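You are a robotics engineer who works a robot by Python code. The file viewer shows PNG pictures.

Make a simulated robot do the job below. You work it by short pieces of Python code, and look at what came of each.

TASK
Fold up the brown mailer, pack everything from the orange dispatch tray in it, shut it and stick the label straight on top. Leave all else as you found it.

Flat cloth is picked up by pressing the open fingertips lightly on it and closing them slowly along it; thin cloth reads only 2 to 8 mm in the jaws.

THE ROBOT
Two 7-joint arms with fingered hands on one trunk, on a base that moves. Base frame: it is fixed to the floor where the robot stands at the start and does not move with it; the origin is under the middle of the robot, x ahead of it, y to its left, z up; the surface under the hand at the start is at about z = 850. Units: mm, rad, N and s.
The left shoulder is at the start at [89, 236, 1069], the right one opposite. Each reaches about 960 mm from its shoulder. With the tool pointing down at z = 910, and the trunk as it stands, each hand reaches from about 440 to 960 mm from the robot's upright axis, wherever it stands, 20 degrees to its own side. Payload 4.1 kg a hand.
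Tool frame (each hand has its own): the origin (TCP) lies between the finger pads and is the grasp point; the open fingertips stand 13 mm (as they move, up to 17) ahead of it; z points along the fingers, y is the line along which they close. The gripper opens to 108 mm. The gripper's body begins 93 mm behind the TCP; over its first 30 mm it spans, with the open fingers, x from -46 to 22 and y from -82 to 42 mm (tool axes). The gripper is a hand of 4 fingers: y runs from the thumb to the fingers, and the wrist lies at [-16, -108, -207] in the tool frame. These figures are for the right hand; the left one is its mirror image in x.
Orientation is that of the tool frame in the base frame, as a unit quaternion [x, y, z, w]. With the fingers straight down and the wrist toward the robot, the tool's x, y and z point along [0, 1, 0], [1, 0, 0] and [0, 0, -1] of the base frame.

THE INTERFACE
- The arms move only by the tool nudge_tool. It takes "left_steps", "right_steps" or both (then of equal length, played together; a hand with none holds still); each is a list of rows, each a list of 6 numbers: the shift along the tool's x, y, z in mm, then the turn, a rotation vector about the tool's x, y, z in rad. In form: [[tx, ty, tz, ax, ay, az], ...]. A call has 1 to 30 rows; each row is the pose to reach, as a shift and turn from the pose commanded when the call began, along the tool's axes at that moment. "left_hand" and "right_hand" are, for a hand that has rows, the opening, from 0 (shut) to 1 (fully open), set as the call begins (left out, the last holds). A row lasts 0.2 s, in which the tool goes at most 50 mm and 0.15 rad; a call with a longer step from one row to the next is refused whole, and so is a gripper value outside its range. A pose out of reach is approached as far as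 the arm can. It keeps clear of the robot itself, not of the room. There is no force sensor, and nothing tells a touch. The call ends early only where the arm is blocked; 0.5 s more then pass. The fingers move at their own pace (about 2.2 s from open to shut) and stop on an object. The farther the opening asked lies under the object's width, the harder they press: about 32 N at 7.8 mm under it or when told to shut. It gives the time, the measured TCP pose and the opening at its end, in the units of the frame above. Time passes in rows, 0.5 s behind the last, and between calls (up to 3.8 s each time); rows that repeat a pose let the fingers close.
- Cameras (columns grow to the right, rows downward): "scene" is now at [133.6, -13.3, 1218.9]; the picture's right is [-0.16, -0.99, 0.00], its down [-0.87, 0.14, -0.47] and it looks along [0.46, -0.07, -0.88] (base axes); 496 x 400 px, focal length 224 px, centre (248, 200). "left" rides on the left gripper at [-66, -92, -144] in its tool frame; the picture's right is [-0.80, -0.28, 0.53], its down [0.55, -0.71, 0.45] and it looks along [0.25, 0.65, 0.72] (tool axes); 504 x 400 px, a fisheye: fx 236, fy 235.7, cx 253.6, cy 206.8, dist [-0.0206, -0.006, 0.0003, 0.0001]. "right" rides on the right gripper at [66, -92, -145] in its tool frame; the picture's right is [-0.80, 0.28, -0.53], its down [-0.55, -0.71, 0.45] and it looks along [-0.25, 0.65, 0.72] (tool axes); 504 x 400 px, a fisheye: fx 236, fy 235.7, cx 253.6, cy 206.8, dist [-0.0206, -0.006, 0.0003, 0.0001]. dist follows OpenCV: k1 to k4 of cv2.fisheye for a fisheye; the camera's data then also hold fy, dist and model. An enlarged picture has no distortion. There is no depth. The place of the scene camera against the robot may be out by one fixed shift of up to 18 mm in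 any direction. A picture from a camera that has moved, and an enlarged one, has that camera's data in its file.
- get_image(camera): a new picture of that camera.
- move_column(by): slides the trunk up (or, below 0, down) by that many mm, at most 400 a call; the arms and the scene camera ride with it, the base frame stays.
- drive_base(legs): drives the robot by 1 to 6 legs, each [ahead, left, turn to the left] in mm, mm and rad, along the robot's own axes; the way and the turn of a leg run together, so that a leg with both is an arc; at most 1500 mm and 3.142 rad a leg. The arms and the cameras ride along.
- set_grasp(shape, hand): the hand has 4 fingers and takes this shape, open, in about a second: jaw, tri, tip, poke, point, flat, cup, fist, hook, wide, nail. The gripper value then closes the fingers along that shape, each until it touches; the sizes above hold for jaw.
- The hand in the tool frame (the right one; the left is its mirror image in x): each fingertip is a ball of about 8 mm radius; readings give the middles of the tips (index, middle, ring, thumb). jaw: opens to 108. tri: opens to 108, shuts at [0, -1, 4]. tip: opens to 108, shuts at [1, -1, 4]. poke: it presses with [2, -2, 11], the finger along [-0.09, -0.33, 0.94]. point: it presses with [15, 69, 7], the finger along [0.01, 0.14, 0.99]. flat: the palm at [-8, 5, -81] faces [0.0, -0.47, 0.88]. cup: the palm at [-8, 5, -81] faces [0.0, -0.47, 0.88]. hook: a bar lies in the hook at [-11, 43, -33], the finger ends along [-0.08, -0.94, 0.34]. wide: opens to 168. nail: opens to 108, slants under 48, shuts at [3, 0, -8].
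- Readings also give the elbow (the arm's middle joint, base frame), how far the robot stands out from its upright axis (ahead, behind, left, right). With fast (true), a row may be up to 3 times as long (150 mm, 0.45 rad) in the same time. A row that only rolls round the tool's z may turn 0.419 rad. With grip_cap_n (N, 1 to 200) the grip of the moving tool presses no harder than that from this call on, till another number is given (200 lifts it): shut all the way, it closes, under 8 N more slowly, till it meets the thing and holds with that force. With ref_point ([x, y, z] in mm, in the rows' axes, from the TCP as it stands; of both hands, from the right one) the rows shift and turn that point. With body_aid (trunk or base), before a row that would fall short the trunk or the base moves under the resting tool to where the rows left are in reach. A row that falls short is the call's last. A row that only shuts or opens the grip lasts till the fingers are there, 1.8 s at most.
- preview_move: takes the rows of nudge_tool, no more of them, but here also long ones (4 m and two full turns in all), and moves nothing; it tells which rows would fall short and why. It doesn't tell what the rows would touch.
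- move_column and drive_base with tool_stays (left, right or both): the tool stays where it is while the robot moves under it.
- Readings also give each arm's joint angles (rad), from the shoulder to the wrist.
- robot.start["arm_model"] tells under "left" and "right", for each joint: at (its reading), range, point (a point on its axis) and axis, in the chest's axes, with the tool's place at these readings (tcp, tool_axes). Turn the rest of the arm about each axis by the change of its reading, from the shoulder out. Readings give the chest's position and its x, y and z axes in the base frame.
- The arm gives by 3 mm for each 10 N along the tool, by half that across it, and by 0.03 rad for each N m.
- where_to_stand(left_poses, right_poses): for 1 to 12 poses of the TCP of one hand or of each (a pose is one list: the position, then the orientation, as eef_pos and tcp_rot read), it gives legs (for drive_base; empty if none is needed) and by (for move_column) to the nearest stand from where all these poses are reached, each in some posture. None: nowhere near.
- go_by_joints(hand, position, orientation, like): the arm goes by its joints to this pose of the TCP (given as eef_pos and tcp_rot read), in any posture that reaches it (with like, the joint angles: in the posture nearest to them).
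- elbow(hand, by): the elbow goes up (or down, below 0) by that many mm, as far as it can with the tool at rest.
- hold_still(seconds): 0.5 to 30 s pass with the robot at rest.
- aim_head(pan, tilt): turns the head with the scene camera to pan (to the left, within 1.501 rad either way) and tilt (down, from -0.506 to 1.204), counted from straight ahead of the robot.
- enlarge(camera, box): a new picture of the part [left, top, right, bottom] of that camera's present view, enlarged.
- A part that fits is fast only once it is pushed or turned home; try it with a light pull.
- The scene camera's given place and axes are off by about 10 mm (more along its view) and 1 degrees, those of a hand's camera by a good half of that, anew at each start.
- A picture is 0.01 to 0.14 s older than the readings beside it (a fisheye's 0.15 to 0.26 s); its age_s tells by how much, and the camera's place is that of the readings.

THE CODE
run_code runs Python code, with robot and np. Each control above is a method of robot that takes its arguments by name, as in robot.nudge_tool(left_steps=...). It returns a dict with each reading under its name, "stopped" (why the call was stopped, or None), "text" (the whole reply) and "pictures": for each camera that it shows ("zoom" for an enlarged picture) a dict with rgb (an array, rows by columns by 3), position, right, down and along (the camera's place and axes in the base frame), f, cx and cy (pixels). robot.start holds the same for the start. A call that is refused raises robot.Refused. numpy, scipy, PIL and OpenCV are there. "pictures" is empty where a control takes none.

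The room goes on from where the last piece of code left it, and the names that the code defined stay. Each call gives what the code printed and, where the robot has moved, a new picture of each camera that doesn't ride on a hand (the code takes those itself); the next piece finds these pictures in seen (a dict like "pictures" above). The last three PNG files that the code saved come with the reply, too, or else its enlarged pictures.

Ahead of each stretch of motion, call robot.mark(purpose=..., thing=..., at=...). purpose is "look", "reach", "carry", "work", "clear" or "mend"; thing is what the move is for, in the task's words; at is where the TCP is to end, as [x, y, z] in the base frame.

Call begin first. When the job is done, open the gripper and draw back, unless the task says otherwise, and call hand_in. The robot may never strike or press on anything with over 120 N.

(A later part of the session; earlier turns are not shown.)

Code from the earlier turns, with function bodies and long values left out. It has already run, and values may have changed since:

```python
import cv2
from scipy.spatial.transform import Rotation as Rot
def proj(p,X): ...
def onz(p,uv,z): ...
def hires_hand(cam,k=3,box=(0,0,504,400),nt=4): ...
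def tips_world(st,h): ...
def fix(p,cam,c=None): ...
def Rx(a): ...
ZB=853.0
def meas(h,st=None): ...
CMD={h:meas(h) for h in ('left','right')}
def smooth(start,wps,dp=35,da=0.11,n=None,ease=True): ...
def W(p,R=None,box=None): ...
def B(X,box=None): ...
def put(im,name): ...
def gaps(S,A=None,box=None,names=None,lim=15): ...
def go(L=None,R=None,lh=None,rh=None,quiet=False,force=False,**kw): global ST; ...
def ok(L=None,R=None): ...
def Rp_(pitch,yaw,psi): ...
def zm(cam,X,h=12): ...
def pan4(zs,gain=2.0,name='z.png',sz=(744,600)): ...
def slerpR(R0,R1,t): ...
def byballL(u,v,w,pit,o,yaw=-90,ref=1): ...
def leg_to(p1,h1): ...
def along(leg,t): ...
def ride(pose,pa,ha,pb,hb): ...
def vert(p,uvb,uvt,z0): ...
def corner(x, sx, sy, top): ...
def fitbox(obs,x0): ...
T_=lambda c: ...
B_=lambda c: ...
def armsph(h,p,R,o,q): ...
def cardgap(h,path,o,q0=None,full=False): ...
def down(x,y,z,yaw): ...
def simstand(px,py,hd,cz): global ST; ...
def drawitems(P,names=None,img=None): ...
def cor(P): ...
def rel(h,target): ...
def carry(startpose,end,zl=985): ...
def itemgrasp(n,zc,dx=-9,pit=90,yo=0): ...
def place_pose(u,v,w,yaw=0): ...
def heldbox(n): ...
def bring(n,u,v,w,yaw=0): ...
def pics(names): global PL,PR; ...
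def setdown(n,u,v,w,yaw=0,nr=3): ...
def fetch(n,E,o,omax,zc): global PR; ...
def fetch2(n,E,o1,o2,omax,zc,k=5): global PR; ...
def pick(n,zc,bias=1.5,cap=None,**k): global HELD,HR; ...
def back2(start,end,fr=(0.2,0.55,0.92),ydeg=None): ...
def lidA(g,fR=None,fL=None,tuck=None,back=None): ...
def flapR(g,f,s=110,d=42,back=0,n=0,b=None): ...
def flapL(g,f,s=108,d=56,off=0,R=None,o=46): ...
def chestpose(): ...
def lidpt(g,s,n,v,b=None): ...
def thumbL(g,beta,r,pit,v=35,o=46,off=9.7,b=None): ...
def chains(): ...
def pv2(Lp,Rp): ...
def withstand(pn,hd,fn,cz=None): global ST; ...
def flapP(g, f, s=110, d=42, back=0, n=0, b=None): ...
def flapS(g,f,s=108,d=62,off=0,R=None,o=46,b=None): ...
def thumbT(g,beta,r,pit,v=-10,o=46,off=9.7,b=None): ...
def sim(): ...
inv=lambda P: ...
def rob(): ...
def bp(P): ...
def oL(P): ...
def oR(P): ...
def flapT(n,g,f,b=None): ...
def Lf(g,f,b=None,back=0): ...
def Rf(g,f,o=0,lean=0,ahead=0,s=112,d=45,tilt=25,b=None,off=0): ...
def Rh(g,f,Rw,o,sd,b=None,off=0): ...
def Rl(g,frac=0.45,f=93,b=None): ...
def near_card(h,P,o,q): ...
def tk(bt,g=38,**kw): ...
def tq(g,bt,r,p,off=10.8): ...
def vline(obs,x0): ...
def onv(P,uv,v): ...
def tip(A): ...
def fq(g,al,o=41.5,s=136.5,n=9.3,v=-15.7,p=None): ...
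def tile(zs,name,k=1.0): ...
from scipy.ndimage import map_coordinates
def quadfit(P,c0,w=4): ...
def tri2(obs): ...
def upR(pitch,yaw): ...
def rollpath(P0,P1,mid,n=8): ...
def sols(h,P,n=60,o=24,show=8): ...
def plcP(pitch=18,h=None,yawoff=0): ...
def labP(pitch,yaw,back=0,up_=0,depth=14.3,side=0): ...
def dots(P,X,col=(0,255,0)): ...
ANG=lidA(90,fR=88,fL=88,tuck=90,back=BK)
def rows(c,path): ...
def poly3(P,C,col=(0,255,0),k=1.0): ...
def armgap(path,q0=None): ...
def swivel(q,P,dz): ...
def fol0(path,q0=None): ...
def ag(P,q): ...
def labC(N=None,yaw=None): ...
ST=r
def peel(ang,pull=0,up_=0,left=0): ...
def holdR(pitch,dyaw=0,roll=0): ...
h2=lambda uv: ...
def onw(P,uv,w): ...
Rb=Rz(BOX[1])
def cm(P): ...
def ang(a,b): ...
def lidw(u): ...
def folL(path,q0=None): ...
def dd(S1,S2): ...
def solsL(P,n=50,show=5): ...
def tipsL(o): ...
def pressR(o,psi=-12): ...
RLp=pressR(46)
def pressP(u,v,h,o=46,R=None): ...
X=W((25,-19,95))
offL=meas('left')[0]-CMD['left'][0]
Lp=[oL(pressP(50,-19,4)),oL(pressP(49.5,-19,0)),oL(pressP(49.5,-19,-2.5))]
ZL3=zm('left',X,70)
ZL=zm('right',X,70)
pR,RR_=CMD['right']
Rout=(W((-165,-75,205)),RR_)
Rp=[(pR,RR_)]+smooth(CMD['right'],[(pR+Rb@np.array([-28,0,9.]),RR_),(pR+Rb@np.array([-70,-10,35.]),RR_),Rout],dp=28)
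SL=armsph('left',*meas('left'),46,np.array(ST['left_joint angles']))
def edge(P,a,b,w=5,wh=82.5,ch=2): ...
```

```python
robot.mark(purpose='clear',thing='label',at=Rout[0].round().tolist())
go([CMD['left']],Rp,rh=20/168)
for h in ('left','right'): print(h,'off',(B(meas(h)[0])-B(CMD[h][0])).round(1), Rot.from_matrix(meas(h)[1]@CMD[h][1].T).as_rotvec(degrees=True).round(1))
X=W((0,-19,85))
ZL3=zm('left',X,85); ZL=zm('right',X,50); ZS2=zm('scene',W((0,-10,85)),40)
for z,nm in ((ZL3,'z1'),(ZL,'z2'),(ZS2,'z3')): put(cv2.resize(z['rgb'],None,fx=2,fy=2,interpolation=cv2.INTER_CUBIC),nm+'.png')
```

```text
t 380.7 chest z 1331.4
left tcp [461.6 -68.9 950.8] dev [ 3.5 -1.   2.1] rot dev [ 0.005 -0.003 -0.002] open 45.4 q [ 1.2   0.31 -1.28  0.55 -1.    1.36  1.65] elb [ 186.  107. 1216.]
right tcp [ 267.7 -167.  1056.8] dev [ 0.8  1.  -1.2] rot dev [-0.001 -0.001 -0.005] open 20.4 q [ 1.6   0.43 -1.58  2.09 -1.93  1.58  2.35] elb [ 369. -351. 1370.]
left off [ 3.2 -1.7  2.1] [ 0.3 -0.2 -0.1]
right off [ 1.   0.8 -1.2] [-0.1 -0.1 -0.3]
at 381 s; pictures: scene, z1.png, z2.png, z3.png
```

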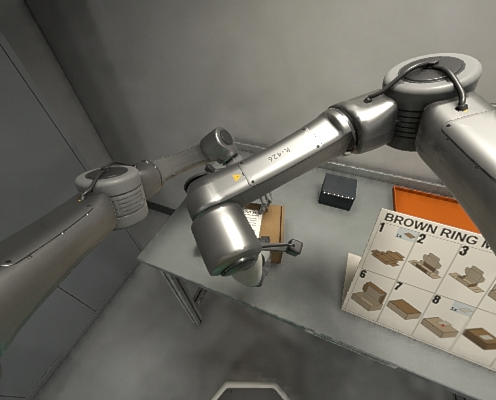

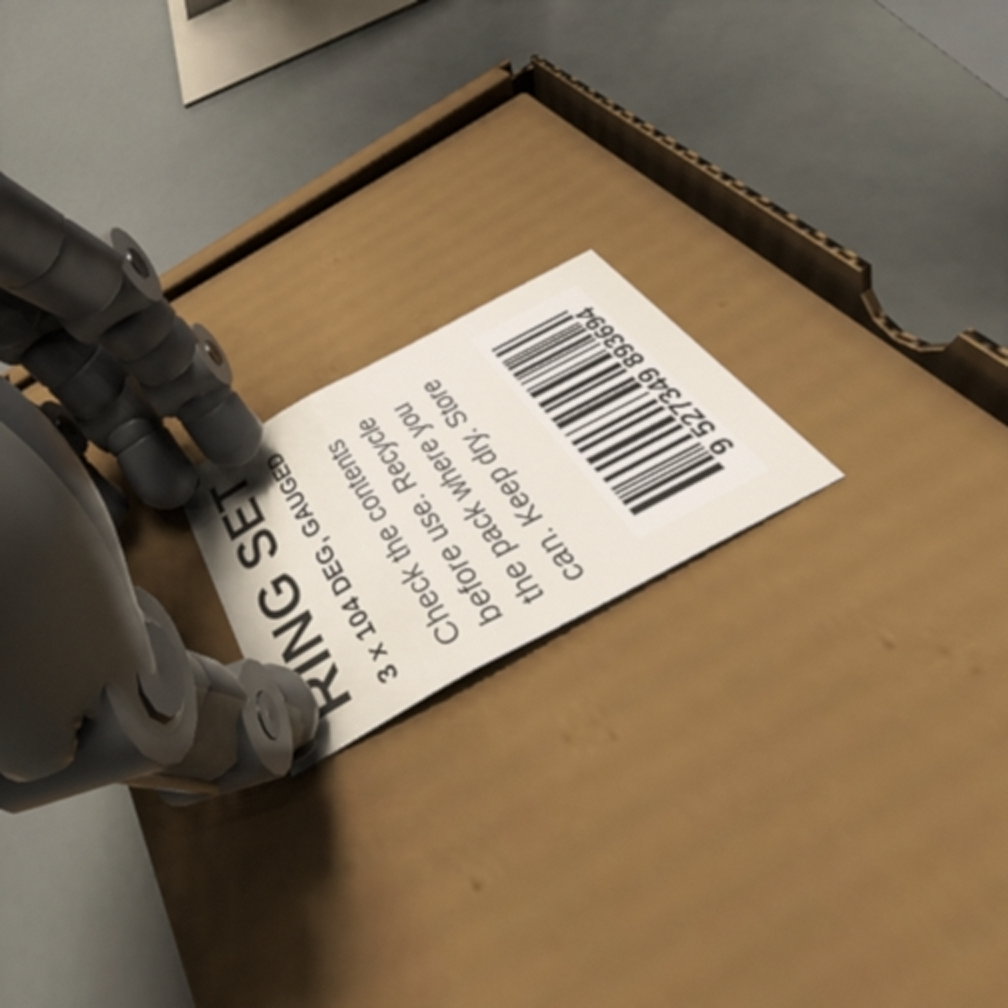

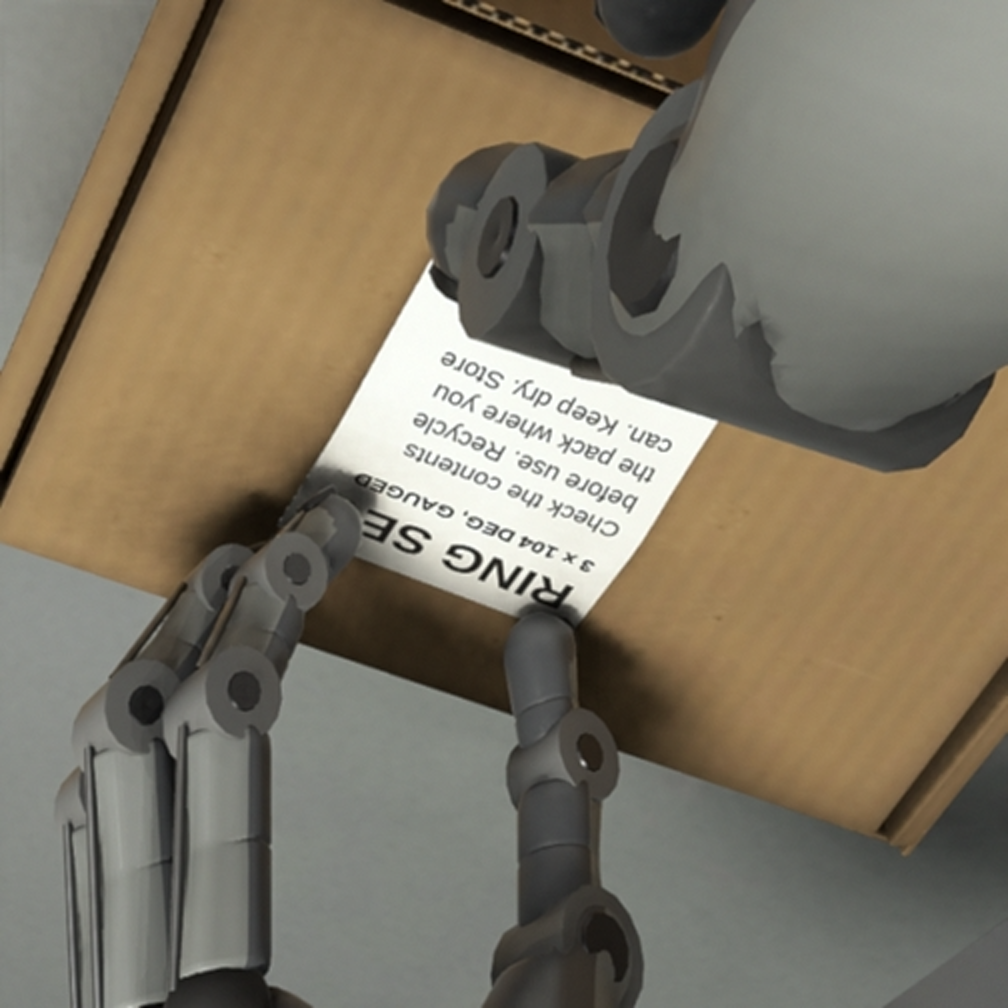

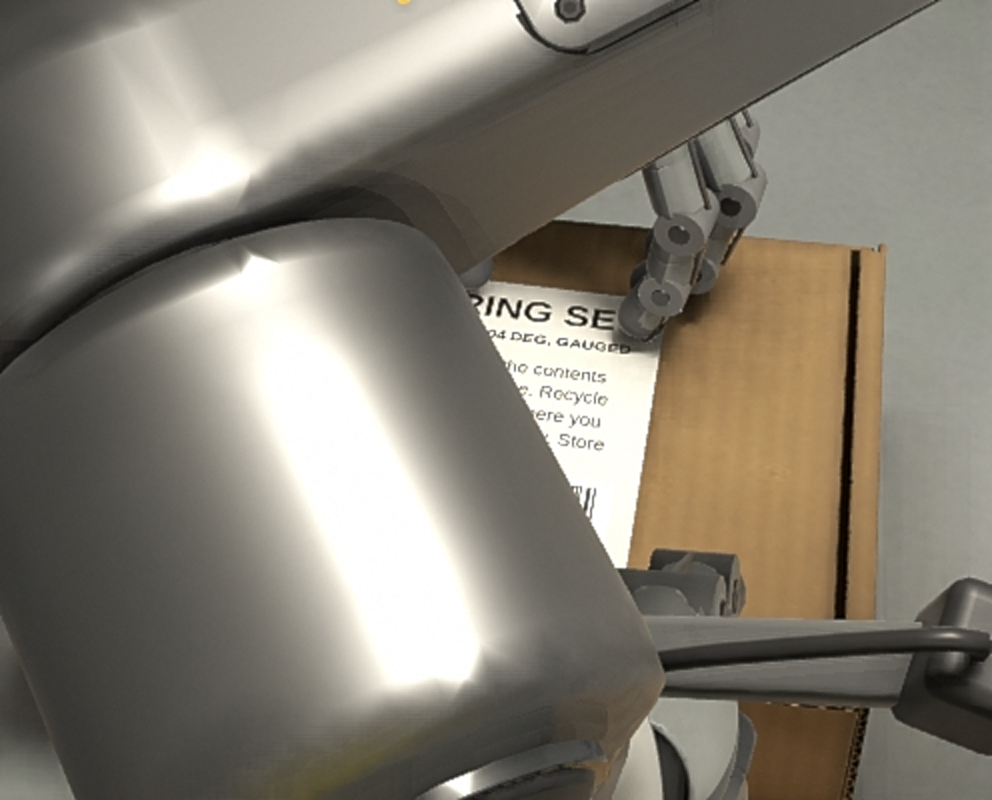

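```python
ZLa,ZRa,ZSa=ZL3,ZL,ZS2
def wipeP(u,v=-19,dh=0,o=46,R=None): return oL(pressP(u,v+(u-50)*-0.012,1.5+(u-50)*0.006+dh,o,R))
Lp=[wipeP(u) for u in (49,41,31,20)]
Lq=[wipeP(u) for u in (8,-7,-22,-37,-48,-55)]
SR=armsph('right',*meas('right'),20,np.array(ST['right_joint angles']))
print([dd(armsph('left',*P,46,q),SR) for P,q in zip(Lp+Lq,folL(Lp+Lq))],ok(Lp+Lq,None))
robot.mark(purpose='work',thing='label',at=Lq[-1][0].round().tolist())
go(Lp,None)
print('off',(B(meas('left')[0])-B(CMD['left'][0])).round(1),B(tips_world(ST,'left')).round(1).tolist())
ZL3=zm('left',X,85); ZL=zm('right',X,50)
for z,nm in ((ZL3,'z1'),(ZL,'z2')): put(cv2.resize(z['rgb'],None,fx=2,fy=2,interpolation=cv2.INTER_CUBIC),nm+'.png')
```

```text
[79, 89, 100, 111, 121, 129, 115, 101, 92, 85] OK
t 382.5 chest z 1331.3
left tcp [431.6 -73.8 950.9] dev [ 2.4 -0.  -1. ] rot dev [ 0.001  0.001 -0.003] open 47.9 q [ 1.16  0.42 -1.27  0.8  -1.04  1.28  1.76] elb [ 164.  148. 1208.]
right tcp [ 268.  -166.6 1056.7] dev [ 1.1  1.4 -1.3] rot dev [ 0.    -0.004 -0.001] open 20.4 q [ 1.6   0.43 -1.58  2.09 -1.93  1.58  2.35] elb [ 369. -356. 1371.]
off [ 2.3 -0.5 -1. ] [[3.6, -46.7, 96.4], [20.5, -50.0, 93.7], [38.9, -52.3, 94.0], [21.9, 13.4, 92.8]]
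at 383 s; pictures: scene, z1.png, z2.png
```

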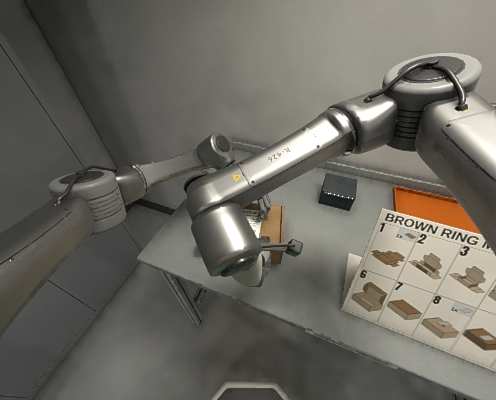

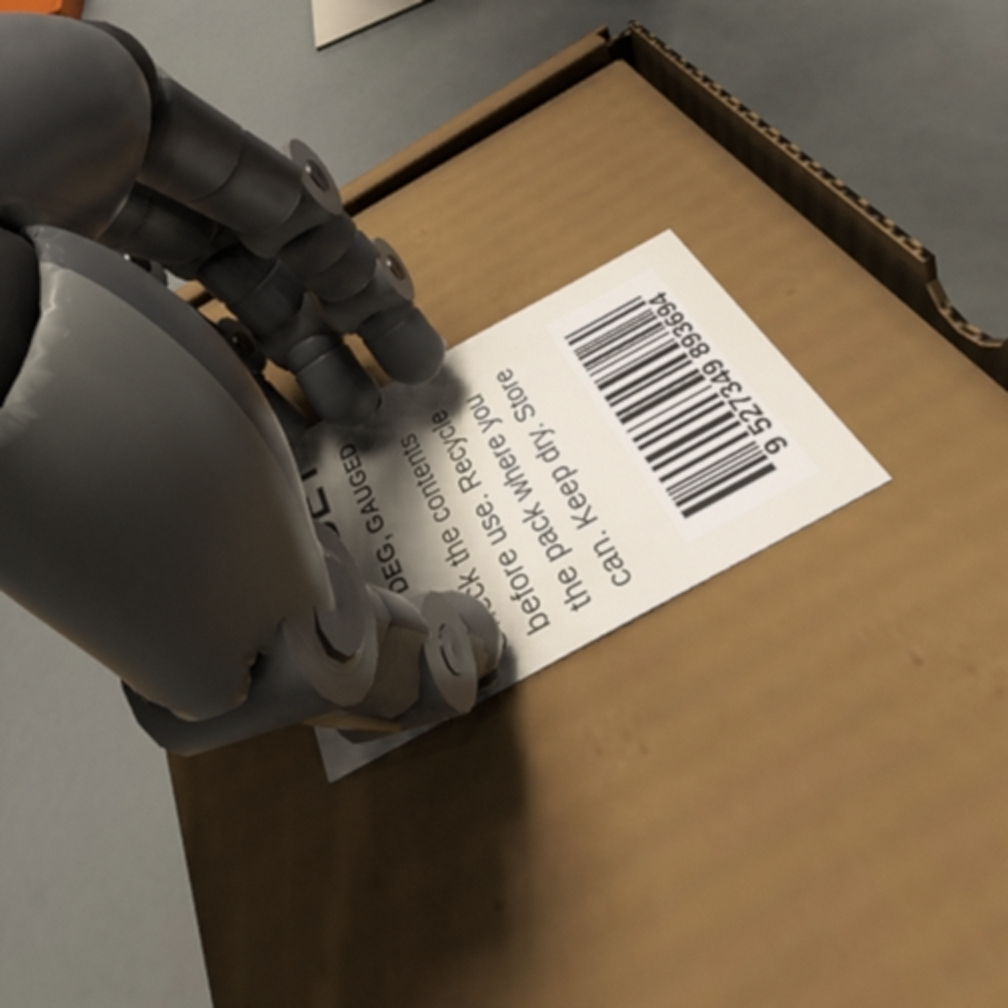

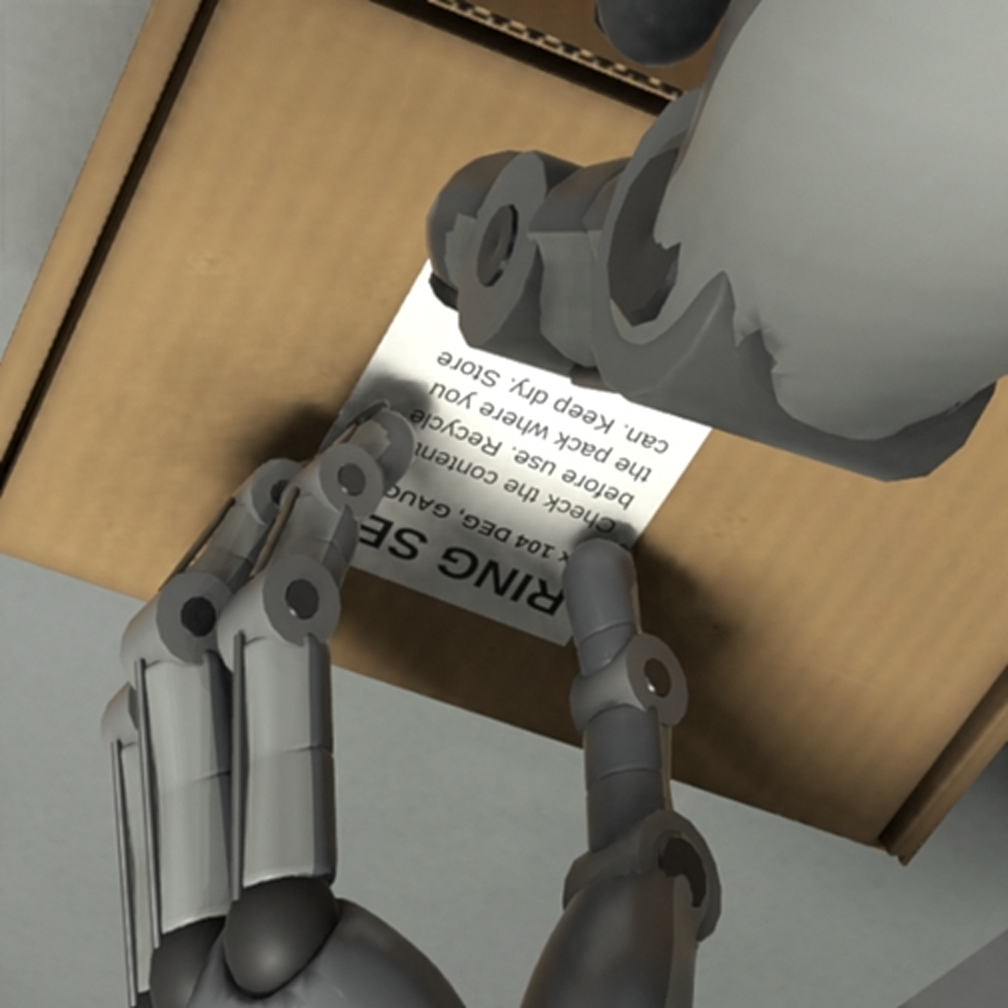

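```python
Lq=[wipeP(u,dh=-0.3) for u in (10,-4,-19,-34,-46,-54)]+[wipeP(-56,v=-12,dh=-0.3),wipeP(-56,v=1,dh=-0.3),wipeP(-54,v=11,dh=-0.3)]+[wipeP(u,v=12,dh=-0.3) for u in (-44,-29,-12,5,22,36,46,50)]
print([dd(armsph('left',*P,46,q),SR) for P,q in zip(Lq,folL(Lq))],ok(Lq,None))
go(Lq[:9],None)
print('off',(B(meas('left')[0])-B(CMD['left'][0])).round(1),B(tips_world(ST,'left')).round(1).tolist())
ZL3=zm('left',X,85); ZL=zm('right',X,50)
for z,nm in ((ZL3,'z1'),(ZL,'z2')): put(cv2.resize(z['rgb'],None,fx=2,fy=2,interpolation=cv2.INTER_CUBIC),nm+'.png')
```

```text
[120, 131, 118, 104, 93, 86, 86, 87, 91, 100, 114, 130, 138, 125, 111, 100, 95] OK
t 384.8 chest z 1331.3
left tcp [349.5 -58.1 949.5] dev [-0.9  1.2 -0.2] rot dev [-0.005 -0.003 -0.003] open 47.1 q [ 1.06  0.64 -1.28  1.22 -1.1   1.17  1.91] elb [ 111.  221. 1205.]
right tcp [ 267.3 -167.5 1056.7] dev [ 0.4  0.5 -1.3] rot dev [-0.001 -0.003 -0.001] open 20.4 q [ 1.6   0.43 -1.58  2.09 -1.93  1.58  2.35] elb [ 368. -354. 1371.]
off [-0.6  1.4 -0.2] [[-73.3, -13.9, 95.1], [-56.3, -17.3, 92.6], [-38.0, -19.5, 92.9], [-55.4, 45.1, 91.9]]
at 385 s; pictures: scene, z1.png, z2.png
```

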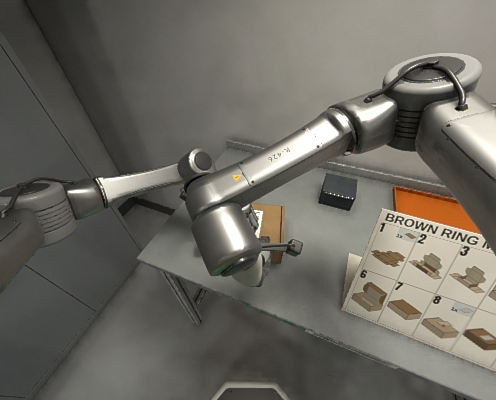

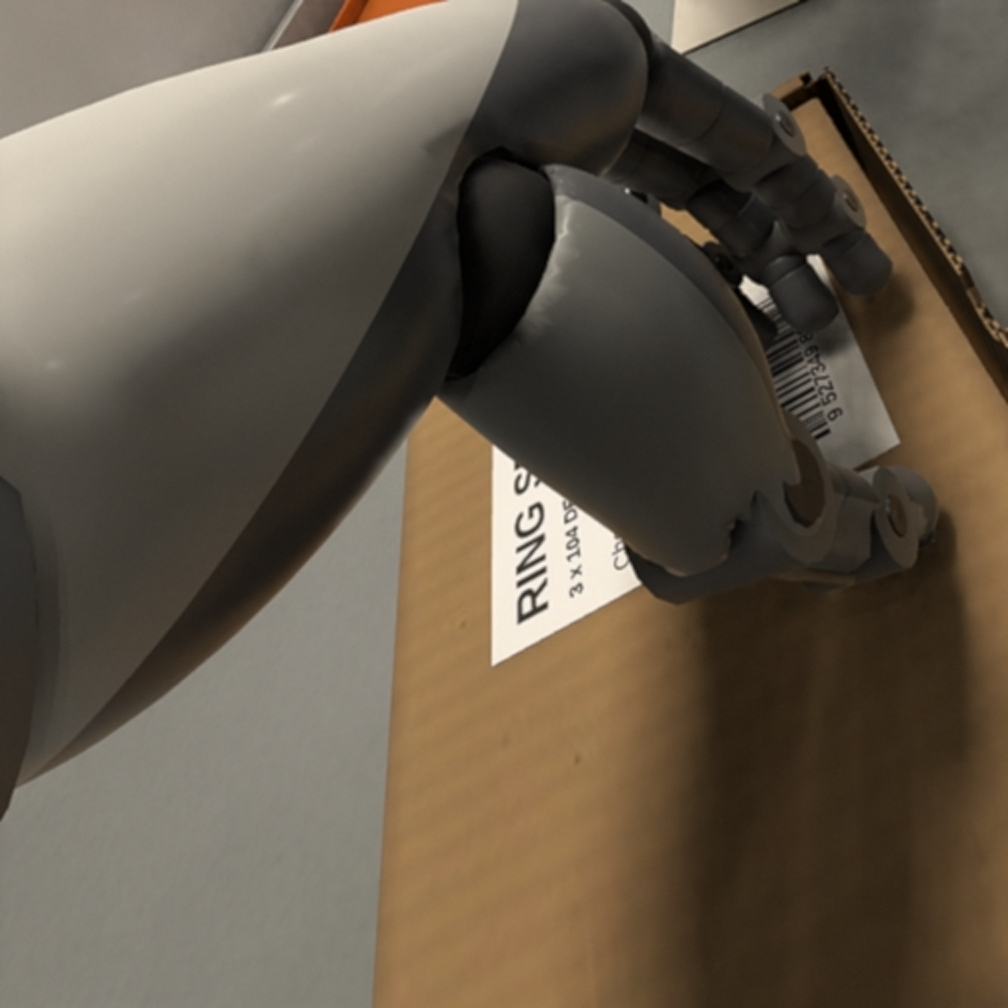

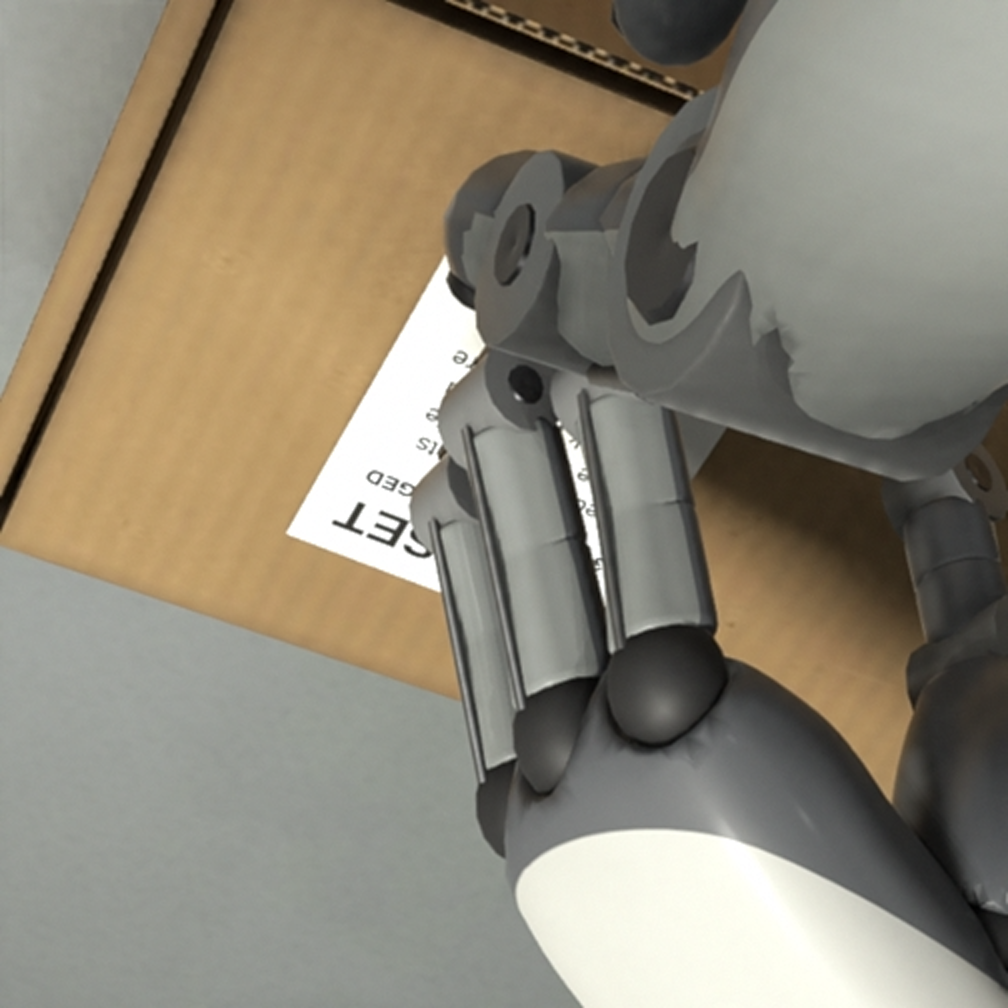

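```python
Rt=Rx(1.5)@RLp
Lr=[wipeP(u,v=11.5,dh=0.2,R=Rt) for u in (-48,-34,-17,0,17,32,44,49)]
print(B(Lr[3][0]+offL+tipsL(46)@Lr[3][1].T).round(1).tolist())
go(Lr,None)
print('off',(B(meas('left')[0])-B(CMD['left'][0])).round(1),B(tips_world(ST,'left')).round(1).tolist())
pL,RL=CMD['left']; Lend=W((-10,215,215),Rp_(80,-70,-10))
Lo=smooth(CMD['left'],[(pL+[0,0,40]+Rb@np.array([-3,10,0]),RL),(W((20,110,190)),slerpR(RL,Lend[1],0.5)),Lend],dp=38)
pR,RR_=CMD['right']
for tgt in ([330,-290,1190.],[300,-270,1200.],[360,-300,1210.]):
    Ro=smooth(CMD['right'],[(np.array(tgt),RR_)],dp=30)
    print(tgt,len(Ro),ok(Lo,Ro+[Ro[-1]]*(len(Lo)-len(Ro))),[near_card('right',P,70,q)[0] for P,q in zip(Ro,fol0(Ro))],fol0(Ro)[-1].round(2))
print([round(min(v[0] for v in gaps(armsph('left',*P,70,q),ANG,lim=9999).values())) for P,q in zip(Lo,folL(Lo))],folL(Lo)[-1].round(2))
ZL3=zm('left',X,85); put(cv2.resize(ZL3['rgb'],None,fx=2,fy=2,interpolation=cv2.INTER_CUBIC),'z1.png')
```

```text
[[-18.9, -16.3, 94.1], [-0.5, -18.7, 90.3], [17.8, -21.1, 90.5], [0.5, 42.9, 91.9]]
t 386.8 chest z 1331.3
left tcp [452.2 -39.  952.2] dev [ 1.  -0.7 -0.7] rot dev [-0.005  0.004 -0.003] open 47.1 q [ 1.2   0.37 -1.29  0.59 -1.    1.38  1.64] elb [ 176.  126. 1217.]
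right tcp [ 267.4 -168.  1056.7] dev [ 0.5  0.  -1.3] rot dev [ 0.    -0.004 -0.001] open 20.4 q [ 1.6   0.43 -1.58  2.09 -1.93  1.58  2.35] elb [ 369. -352. 1372.]
off [ 0.8 -0.9 -0.7] [[31.1, -17.0, 97.1], [48.0, -20.3, 94.3], [66.4, -22.5, 94.5], [49.1, 42.1, 95.4]]
[330, -290, 1190.0] 8 OK [208, 211, 197, 183, 170, 158, 146, 141] [ 1.74  1.   -1.45  2.32 -1.7   1.55  2.01]
[300, -270, 1200.0] 7 OK [210, 216, 205, 196, 188, 181, 178] [ 1.79  0.89 -1.43  2.33 -1.64  1.58  2.13]
Traceback (most recent call last):
  File "code295", line 11, in <module>
    print(tgt,len(Ro),ok(Lo,Ro+[Ro[-1]]*(len(Lo)-len(Ro))),[near_card('right',P,70,q)[0] for P,q in zip(Ro,fol0(Ro))],fol0(Ro)[-1].round(2))
                      ~~^^^^^^^^^^^^^^^^^^^^^^^^^^^^^^^^^^
  File "code66", line 7, in ok
    t=robot.preview_move(**a)['text'].split('\n')[0]
      ~~~~~~~~~~~~~~~~~~^^^^^
Refused: give rows for one hand, or as many for the one as for the other
at 387 s; pictures: scene
```

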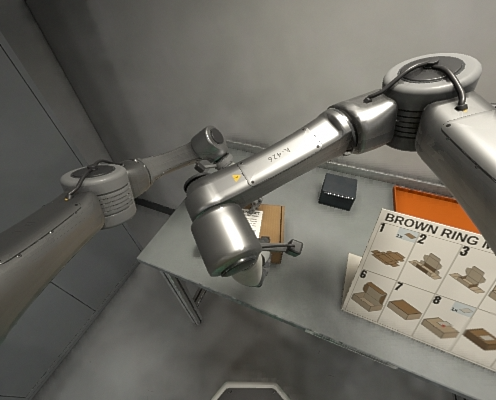

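```python
Ro=smooth(CMD['right'],[(np.array([330,-290,1190.]),RR_)],n=len(Lo))
print([round(min(v[0] for v in gaps(armsph('left',*P,70,q),ANG,lim=9999).values())) for P,q in zip(Lo,folL(Lo))],[near_card('right',P,70,q)[0] for P,q in zip(Ro,fol0(Ro))])
robot.mark(purpose='clear',thing='mailer with its label',at=Lend[0].round().tolist())
go(Lo,Ro,lh=1.0,rh=108/168,grip_cap_n=200)
X=W((0,0,70))
ZL3=zm('left',X,85); ZS2=zm('scene',X,45); PR=fix(hires_hand('right',2),'right')
for z,nm in ((ZL3,'z1'),(ZS2,'z2')): put(cv2.resize(z['rgb'],None,fx=2,fy=2,interpolation=cv2.INTER_CUBIC),nm+'.png')
put(PR['rgb'],'r.png')
```

```text
[22, 54, 73, 85, 103, 114, 125, 133] [208, 211, 197, 183, 170, 158, 146, 141]
t 389.0 chest z 1335.6
left tcp [ 357.8  147.9 1066.3] dev [ 1.  -0.4 -1.7] rot dev [-0.001  0.001 -0.003] open 104.2 q [ 0.94  1.06 -1.03  1.28 -0.9   1.14  1.96] elb [ -10.  326. 1263.]
right tcp [ 330.3 -287.5 1189.9] dev [ 0.3  2.5 -0.1] rot dev [-0.002 -0.005 -0.003] open 108.8 q [ 1.74  0.99 -1.47  2.33 -1.7   1.55  2.04] elb [ 356. -546. 1482.]
at 389 s; pictures: scene, z1.png, z2.png, r.png
```

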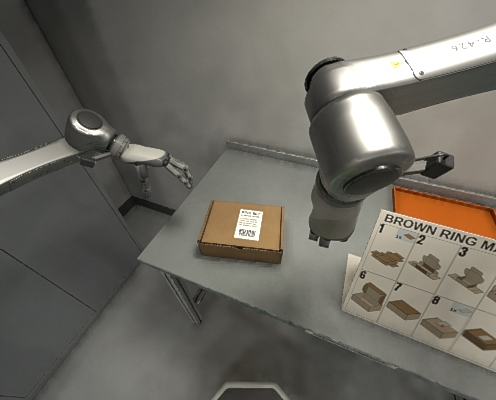

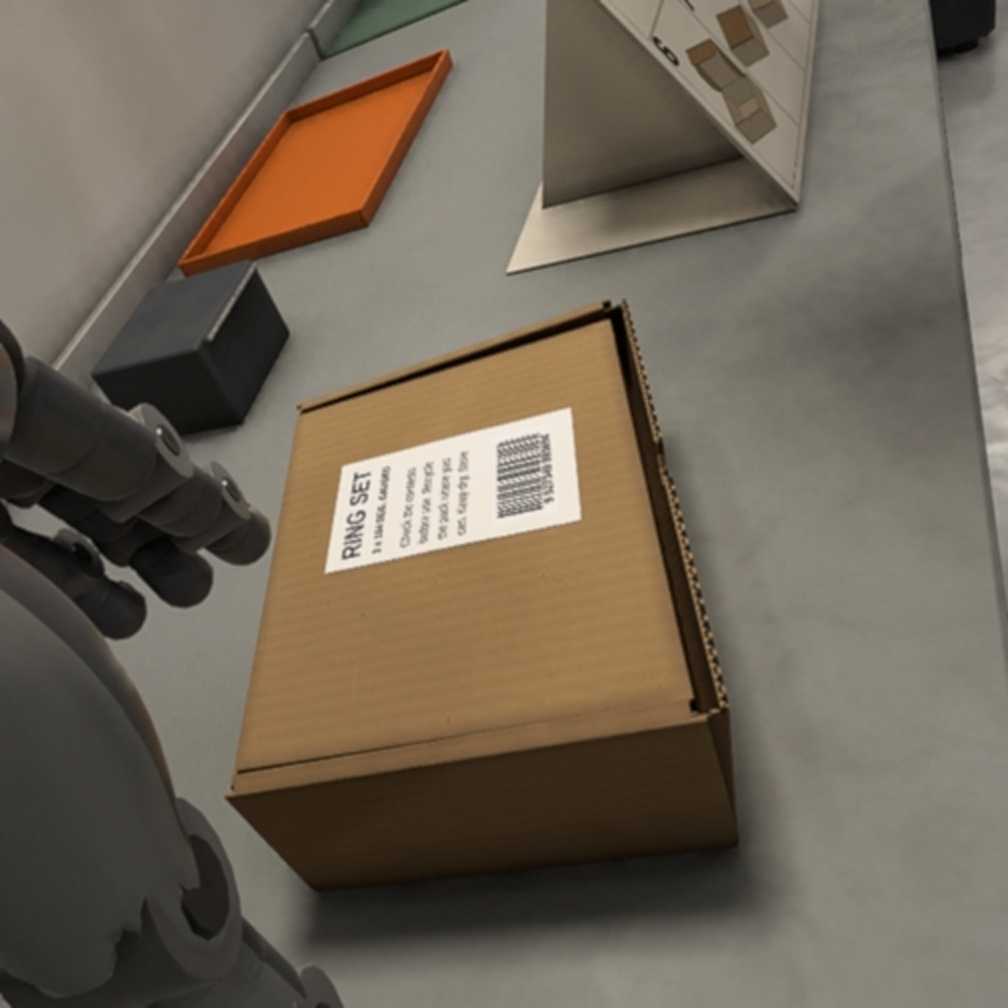

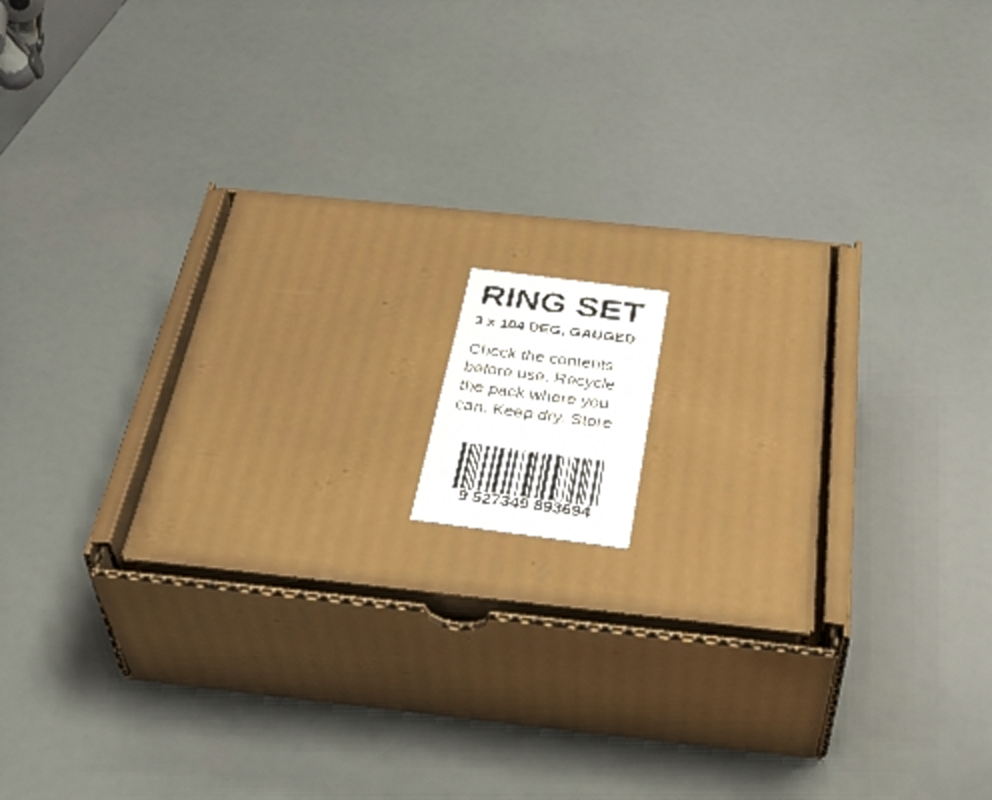

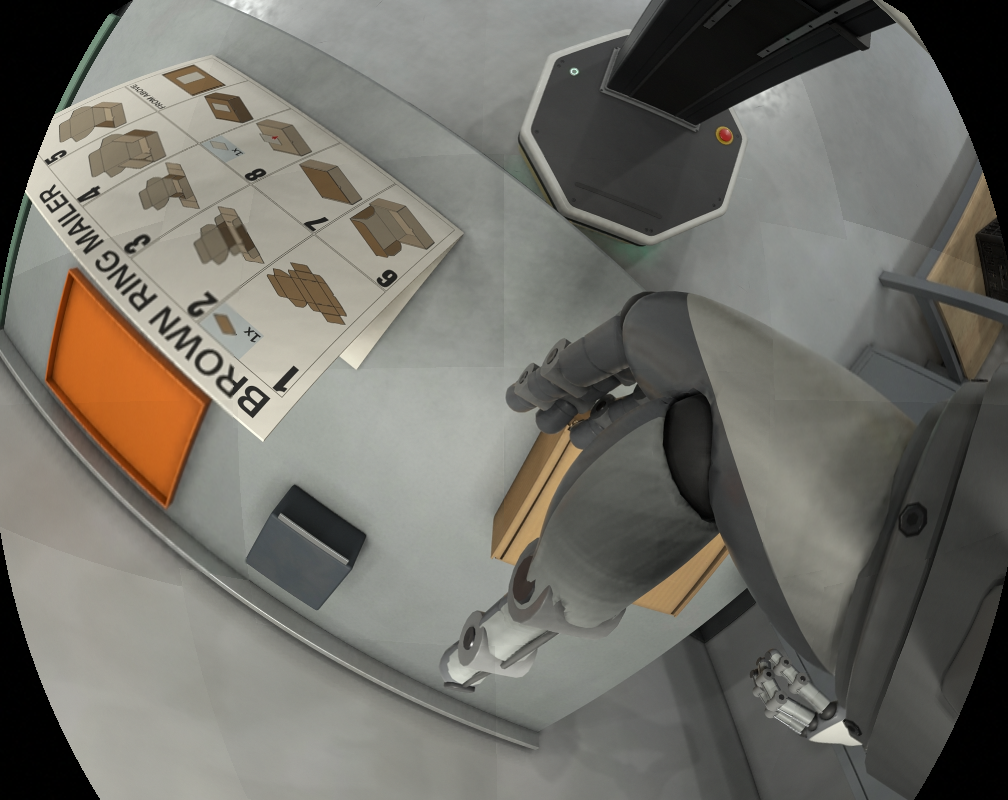

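```python
cs=quadfit(ZS2,[h2(p) for p in ((471,268),(668,292),(629,548),(411,519))],w=3)
cl=quadfit(ZL3,[h2(p) for p in ((325,573),(343,465),(571,408),(581,520))],w=3)
C3=np.array([B(tri2([(ZS2,a_),(ZL3,b_)])[0]) for a_,b_ in zip(cs,cl)]); print(C3.round(1))
print('label',[edge(ZS2,*e,w=3,wh=81) for e in (((480,269),(660,291)),((420,520),(620,547)),((468,280),(414,508)),((666,304),(631,536)))])
print('lid',[edge(ZS2,*e,w=3,wh=81,ch=c_) for e,c_ in ((((250,191),(820,245)),2),(((832,260),(813,620)),0),(((140,561),(420,591)),0))])
for nm,a_,b_ in (('lid FL',(122,558),(691,703)),('lid FR',(813,633),(610,319)),('lid RL',(236,194),(239,771)),('front top L',(93,571),(726,709)),('front bottom L',(130,677),(738,845)),('side top L',(85,551),(710,715))):
    print(nm,B(tri2([(ZS2,h2(a_)),(ZL3,h2(b_))])[0]).round(1))
ZD=zm('right',np.array([680,-340,900.]),45); print('dispenser top NL then/now',proj(ZD,np.array([659.5,-283.6,920.4])).round())
r=robot.hold_still(seconds=4); ST=r
ZS3=zm('scene',X,45); ZL4=zm('left',X,85)
cs2=quadfit(ZS3,cs,w=3); cl2=quadfit(ZL4,cl,w=3); print('creep px',abs(cs2-cs).max().round(2),abs(cl2-cl).max().round(2))
ZE=zm('left',W((-3,-19,82)),28)
tile([ZS3,ZL4,dict(rgb=poly3(ZD,labC())),ZE],'z.png')
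```

```text
[[ 55.4  19.3  82.7]
 [ 51.6 -56.8  82.9]
 [-62.4 -51.8  79.6]
 [-58.8  24.4  79.5]]
label [([55.5, -16.4], -2.55, 0.08), ([-61.1, -17.0], -2.62, 0.13), ([-3.4, 21.9], -2.19, 0.06), ([-10.5, -54.1], -2.42, 0.05)]
lid [([87.0, -3.3], -0.58, 0.11), ([-7.9, -116.5], -1.09, 0.12), ([-86.7, 65.6], -0.59, 0.06)]
lid FL [-83.2 120.6  75.6]
lid FR [ -87.6 -115.2   77.8]
lid RL [ 85.3 118.5  80.9]
front top L [-92.5 127.8  79.8]
front bottom L [-85.3 130.6  -3.8]
side top L [-87.4 131.4  83.4]
dispenser top NL then/now [376. 256.]
creep px 0.15 0.56
504 504
at 393 s; pictures: scene, z.png
```

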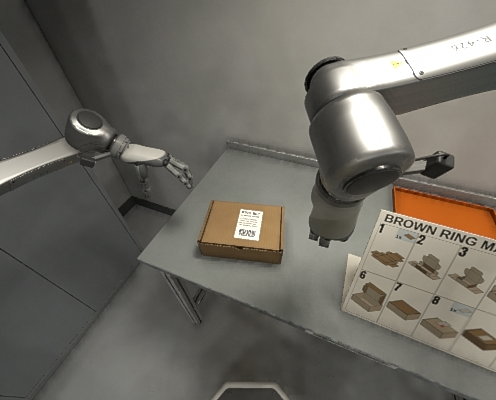

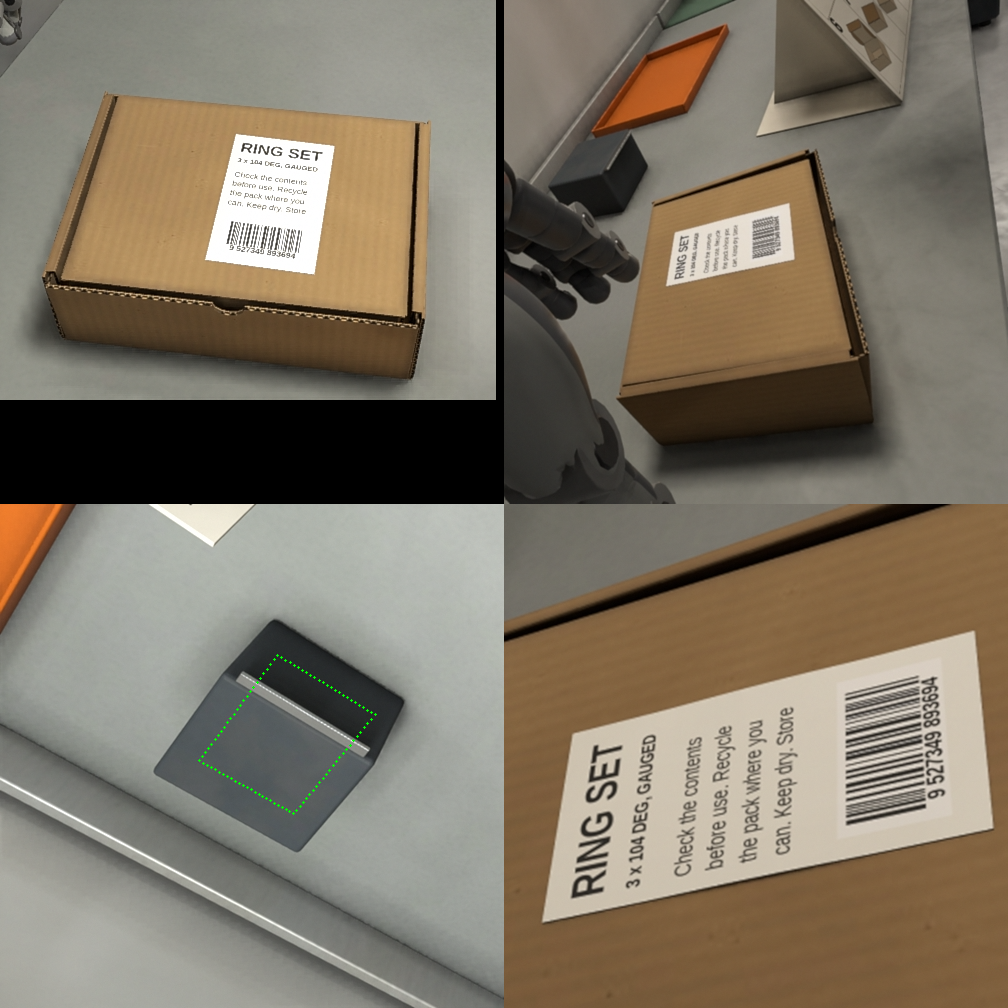

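```python
def onl(P,uv):
    w=81
    for _ in range(3): X_=B(onz(P,uv,ZB+w)); w=82.8+(X_[0]-53)*0.028
    return X_.round(1)
print('after release',[onl(ZLa,h2(uv)).tolist() for uv in ((590,250),(844,476),(330,756))],'lid corner',onl(ZLa,h2((522,92))))
print('now',[onl(ZL4,uv).tolist() for uv in cl2],'lid corner',onl(ZL4,h2((610,319))))
zs=[zm('left',W((u,22,81)),12) for u in (35,0,-40)]+[zm('scene',W((-3,-19,81)),17)]
pan4(zs,1.1)
```

```text
after release [[-63.0, -52.3, 79.6], [-59.7, 23.6, 79.6], [45.9, 18.9, 82.6]] lid corner [ -87.3 -115.    78.9]
now [[54.8, 17.9, 82.8], [51.4, -59.0, 82.8], [-63.4, -53.7, 79.5], [-60.0, 23.0, 79.6]] lid corner [ -89.  -114.1   78.8]
at 393 s; pictures: z.png
```

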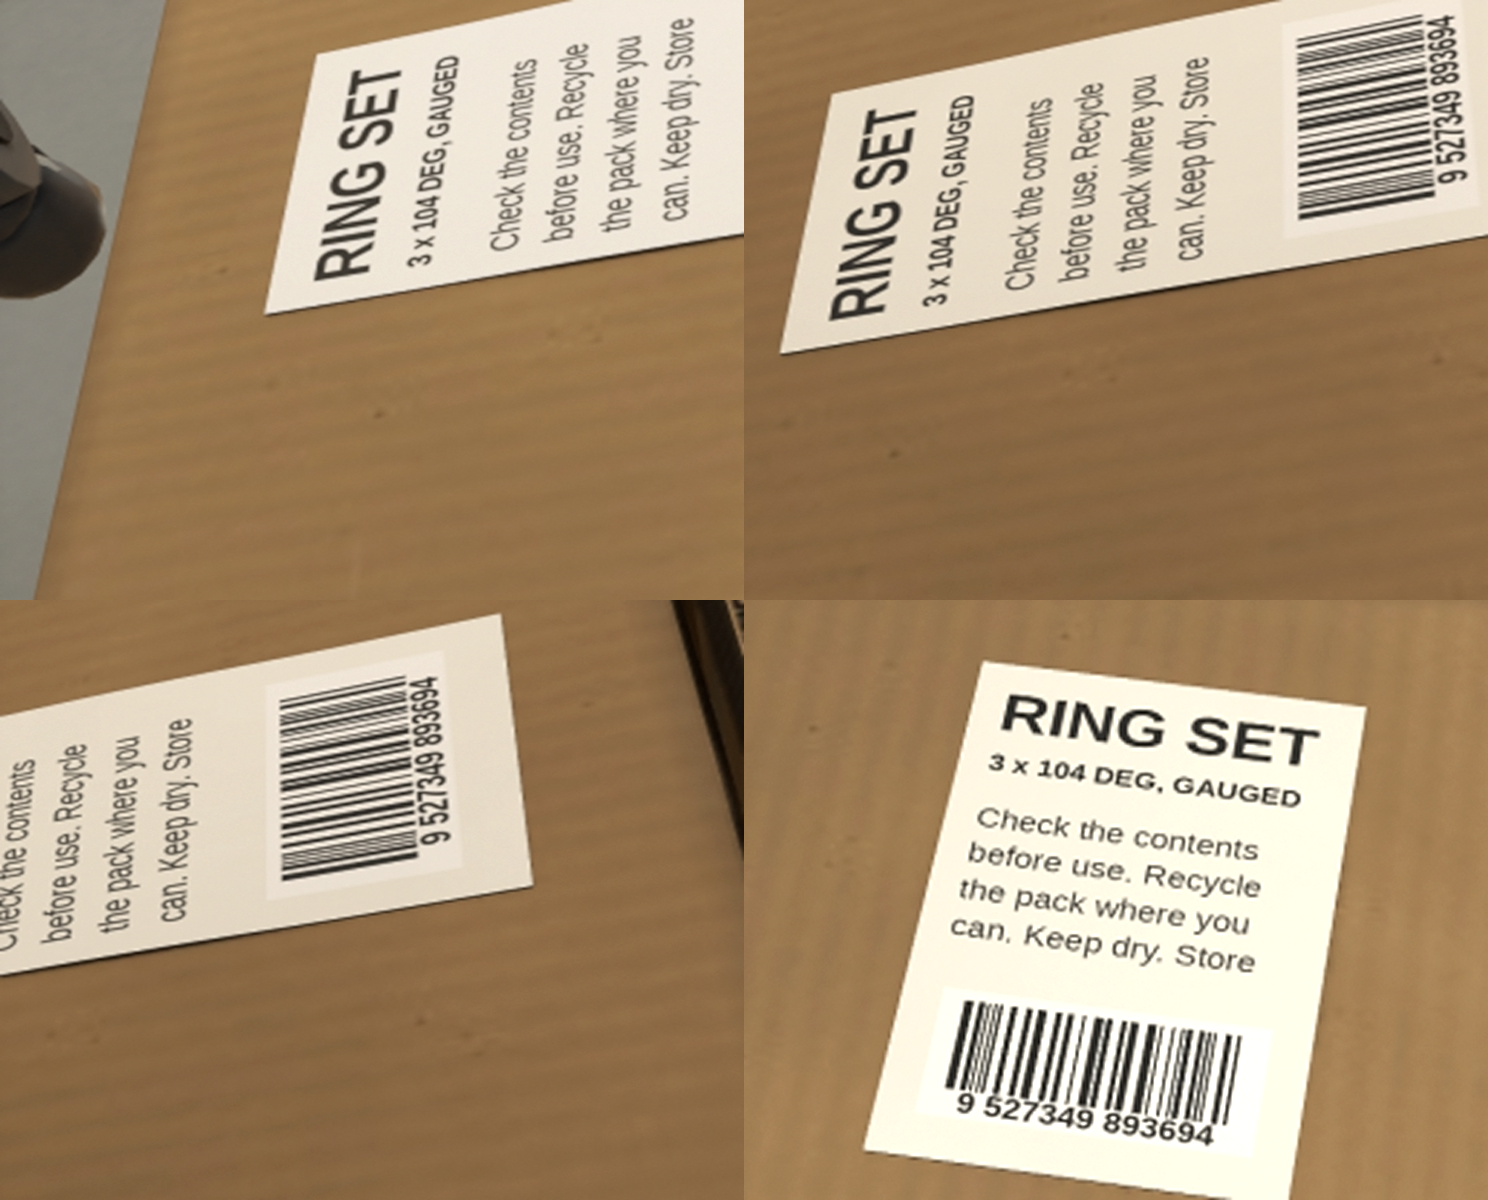

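Request:
hand_in()

```text
Handed in.
```

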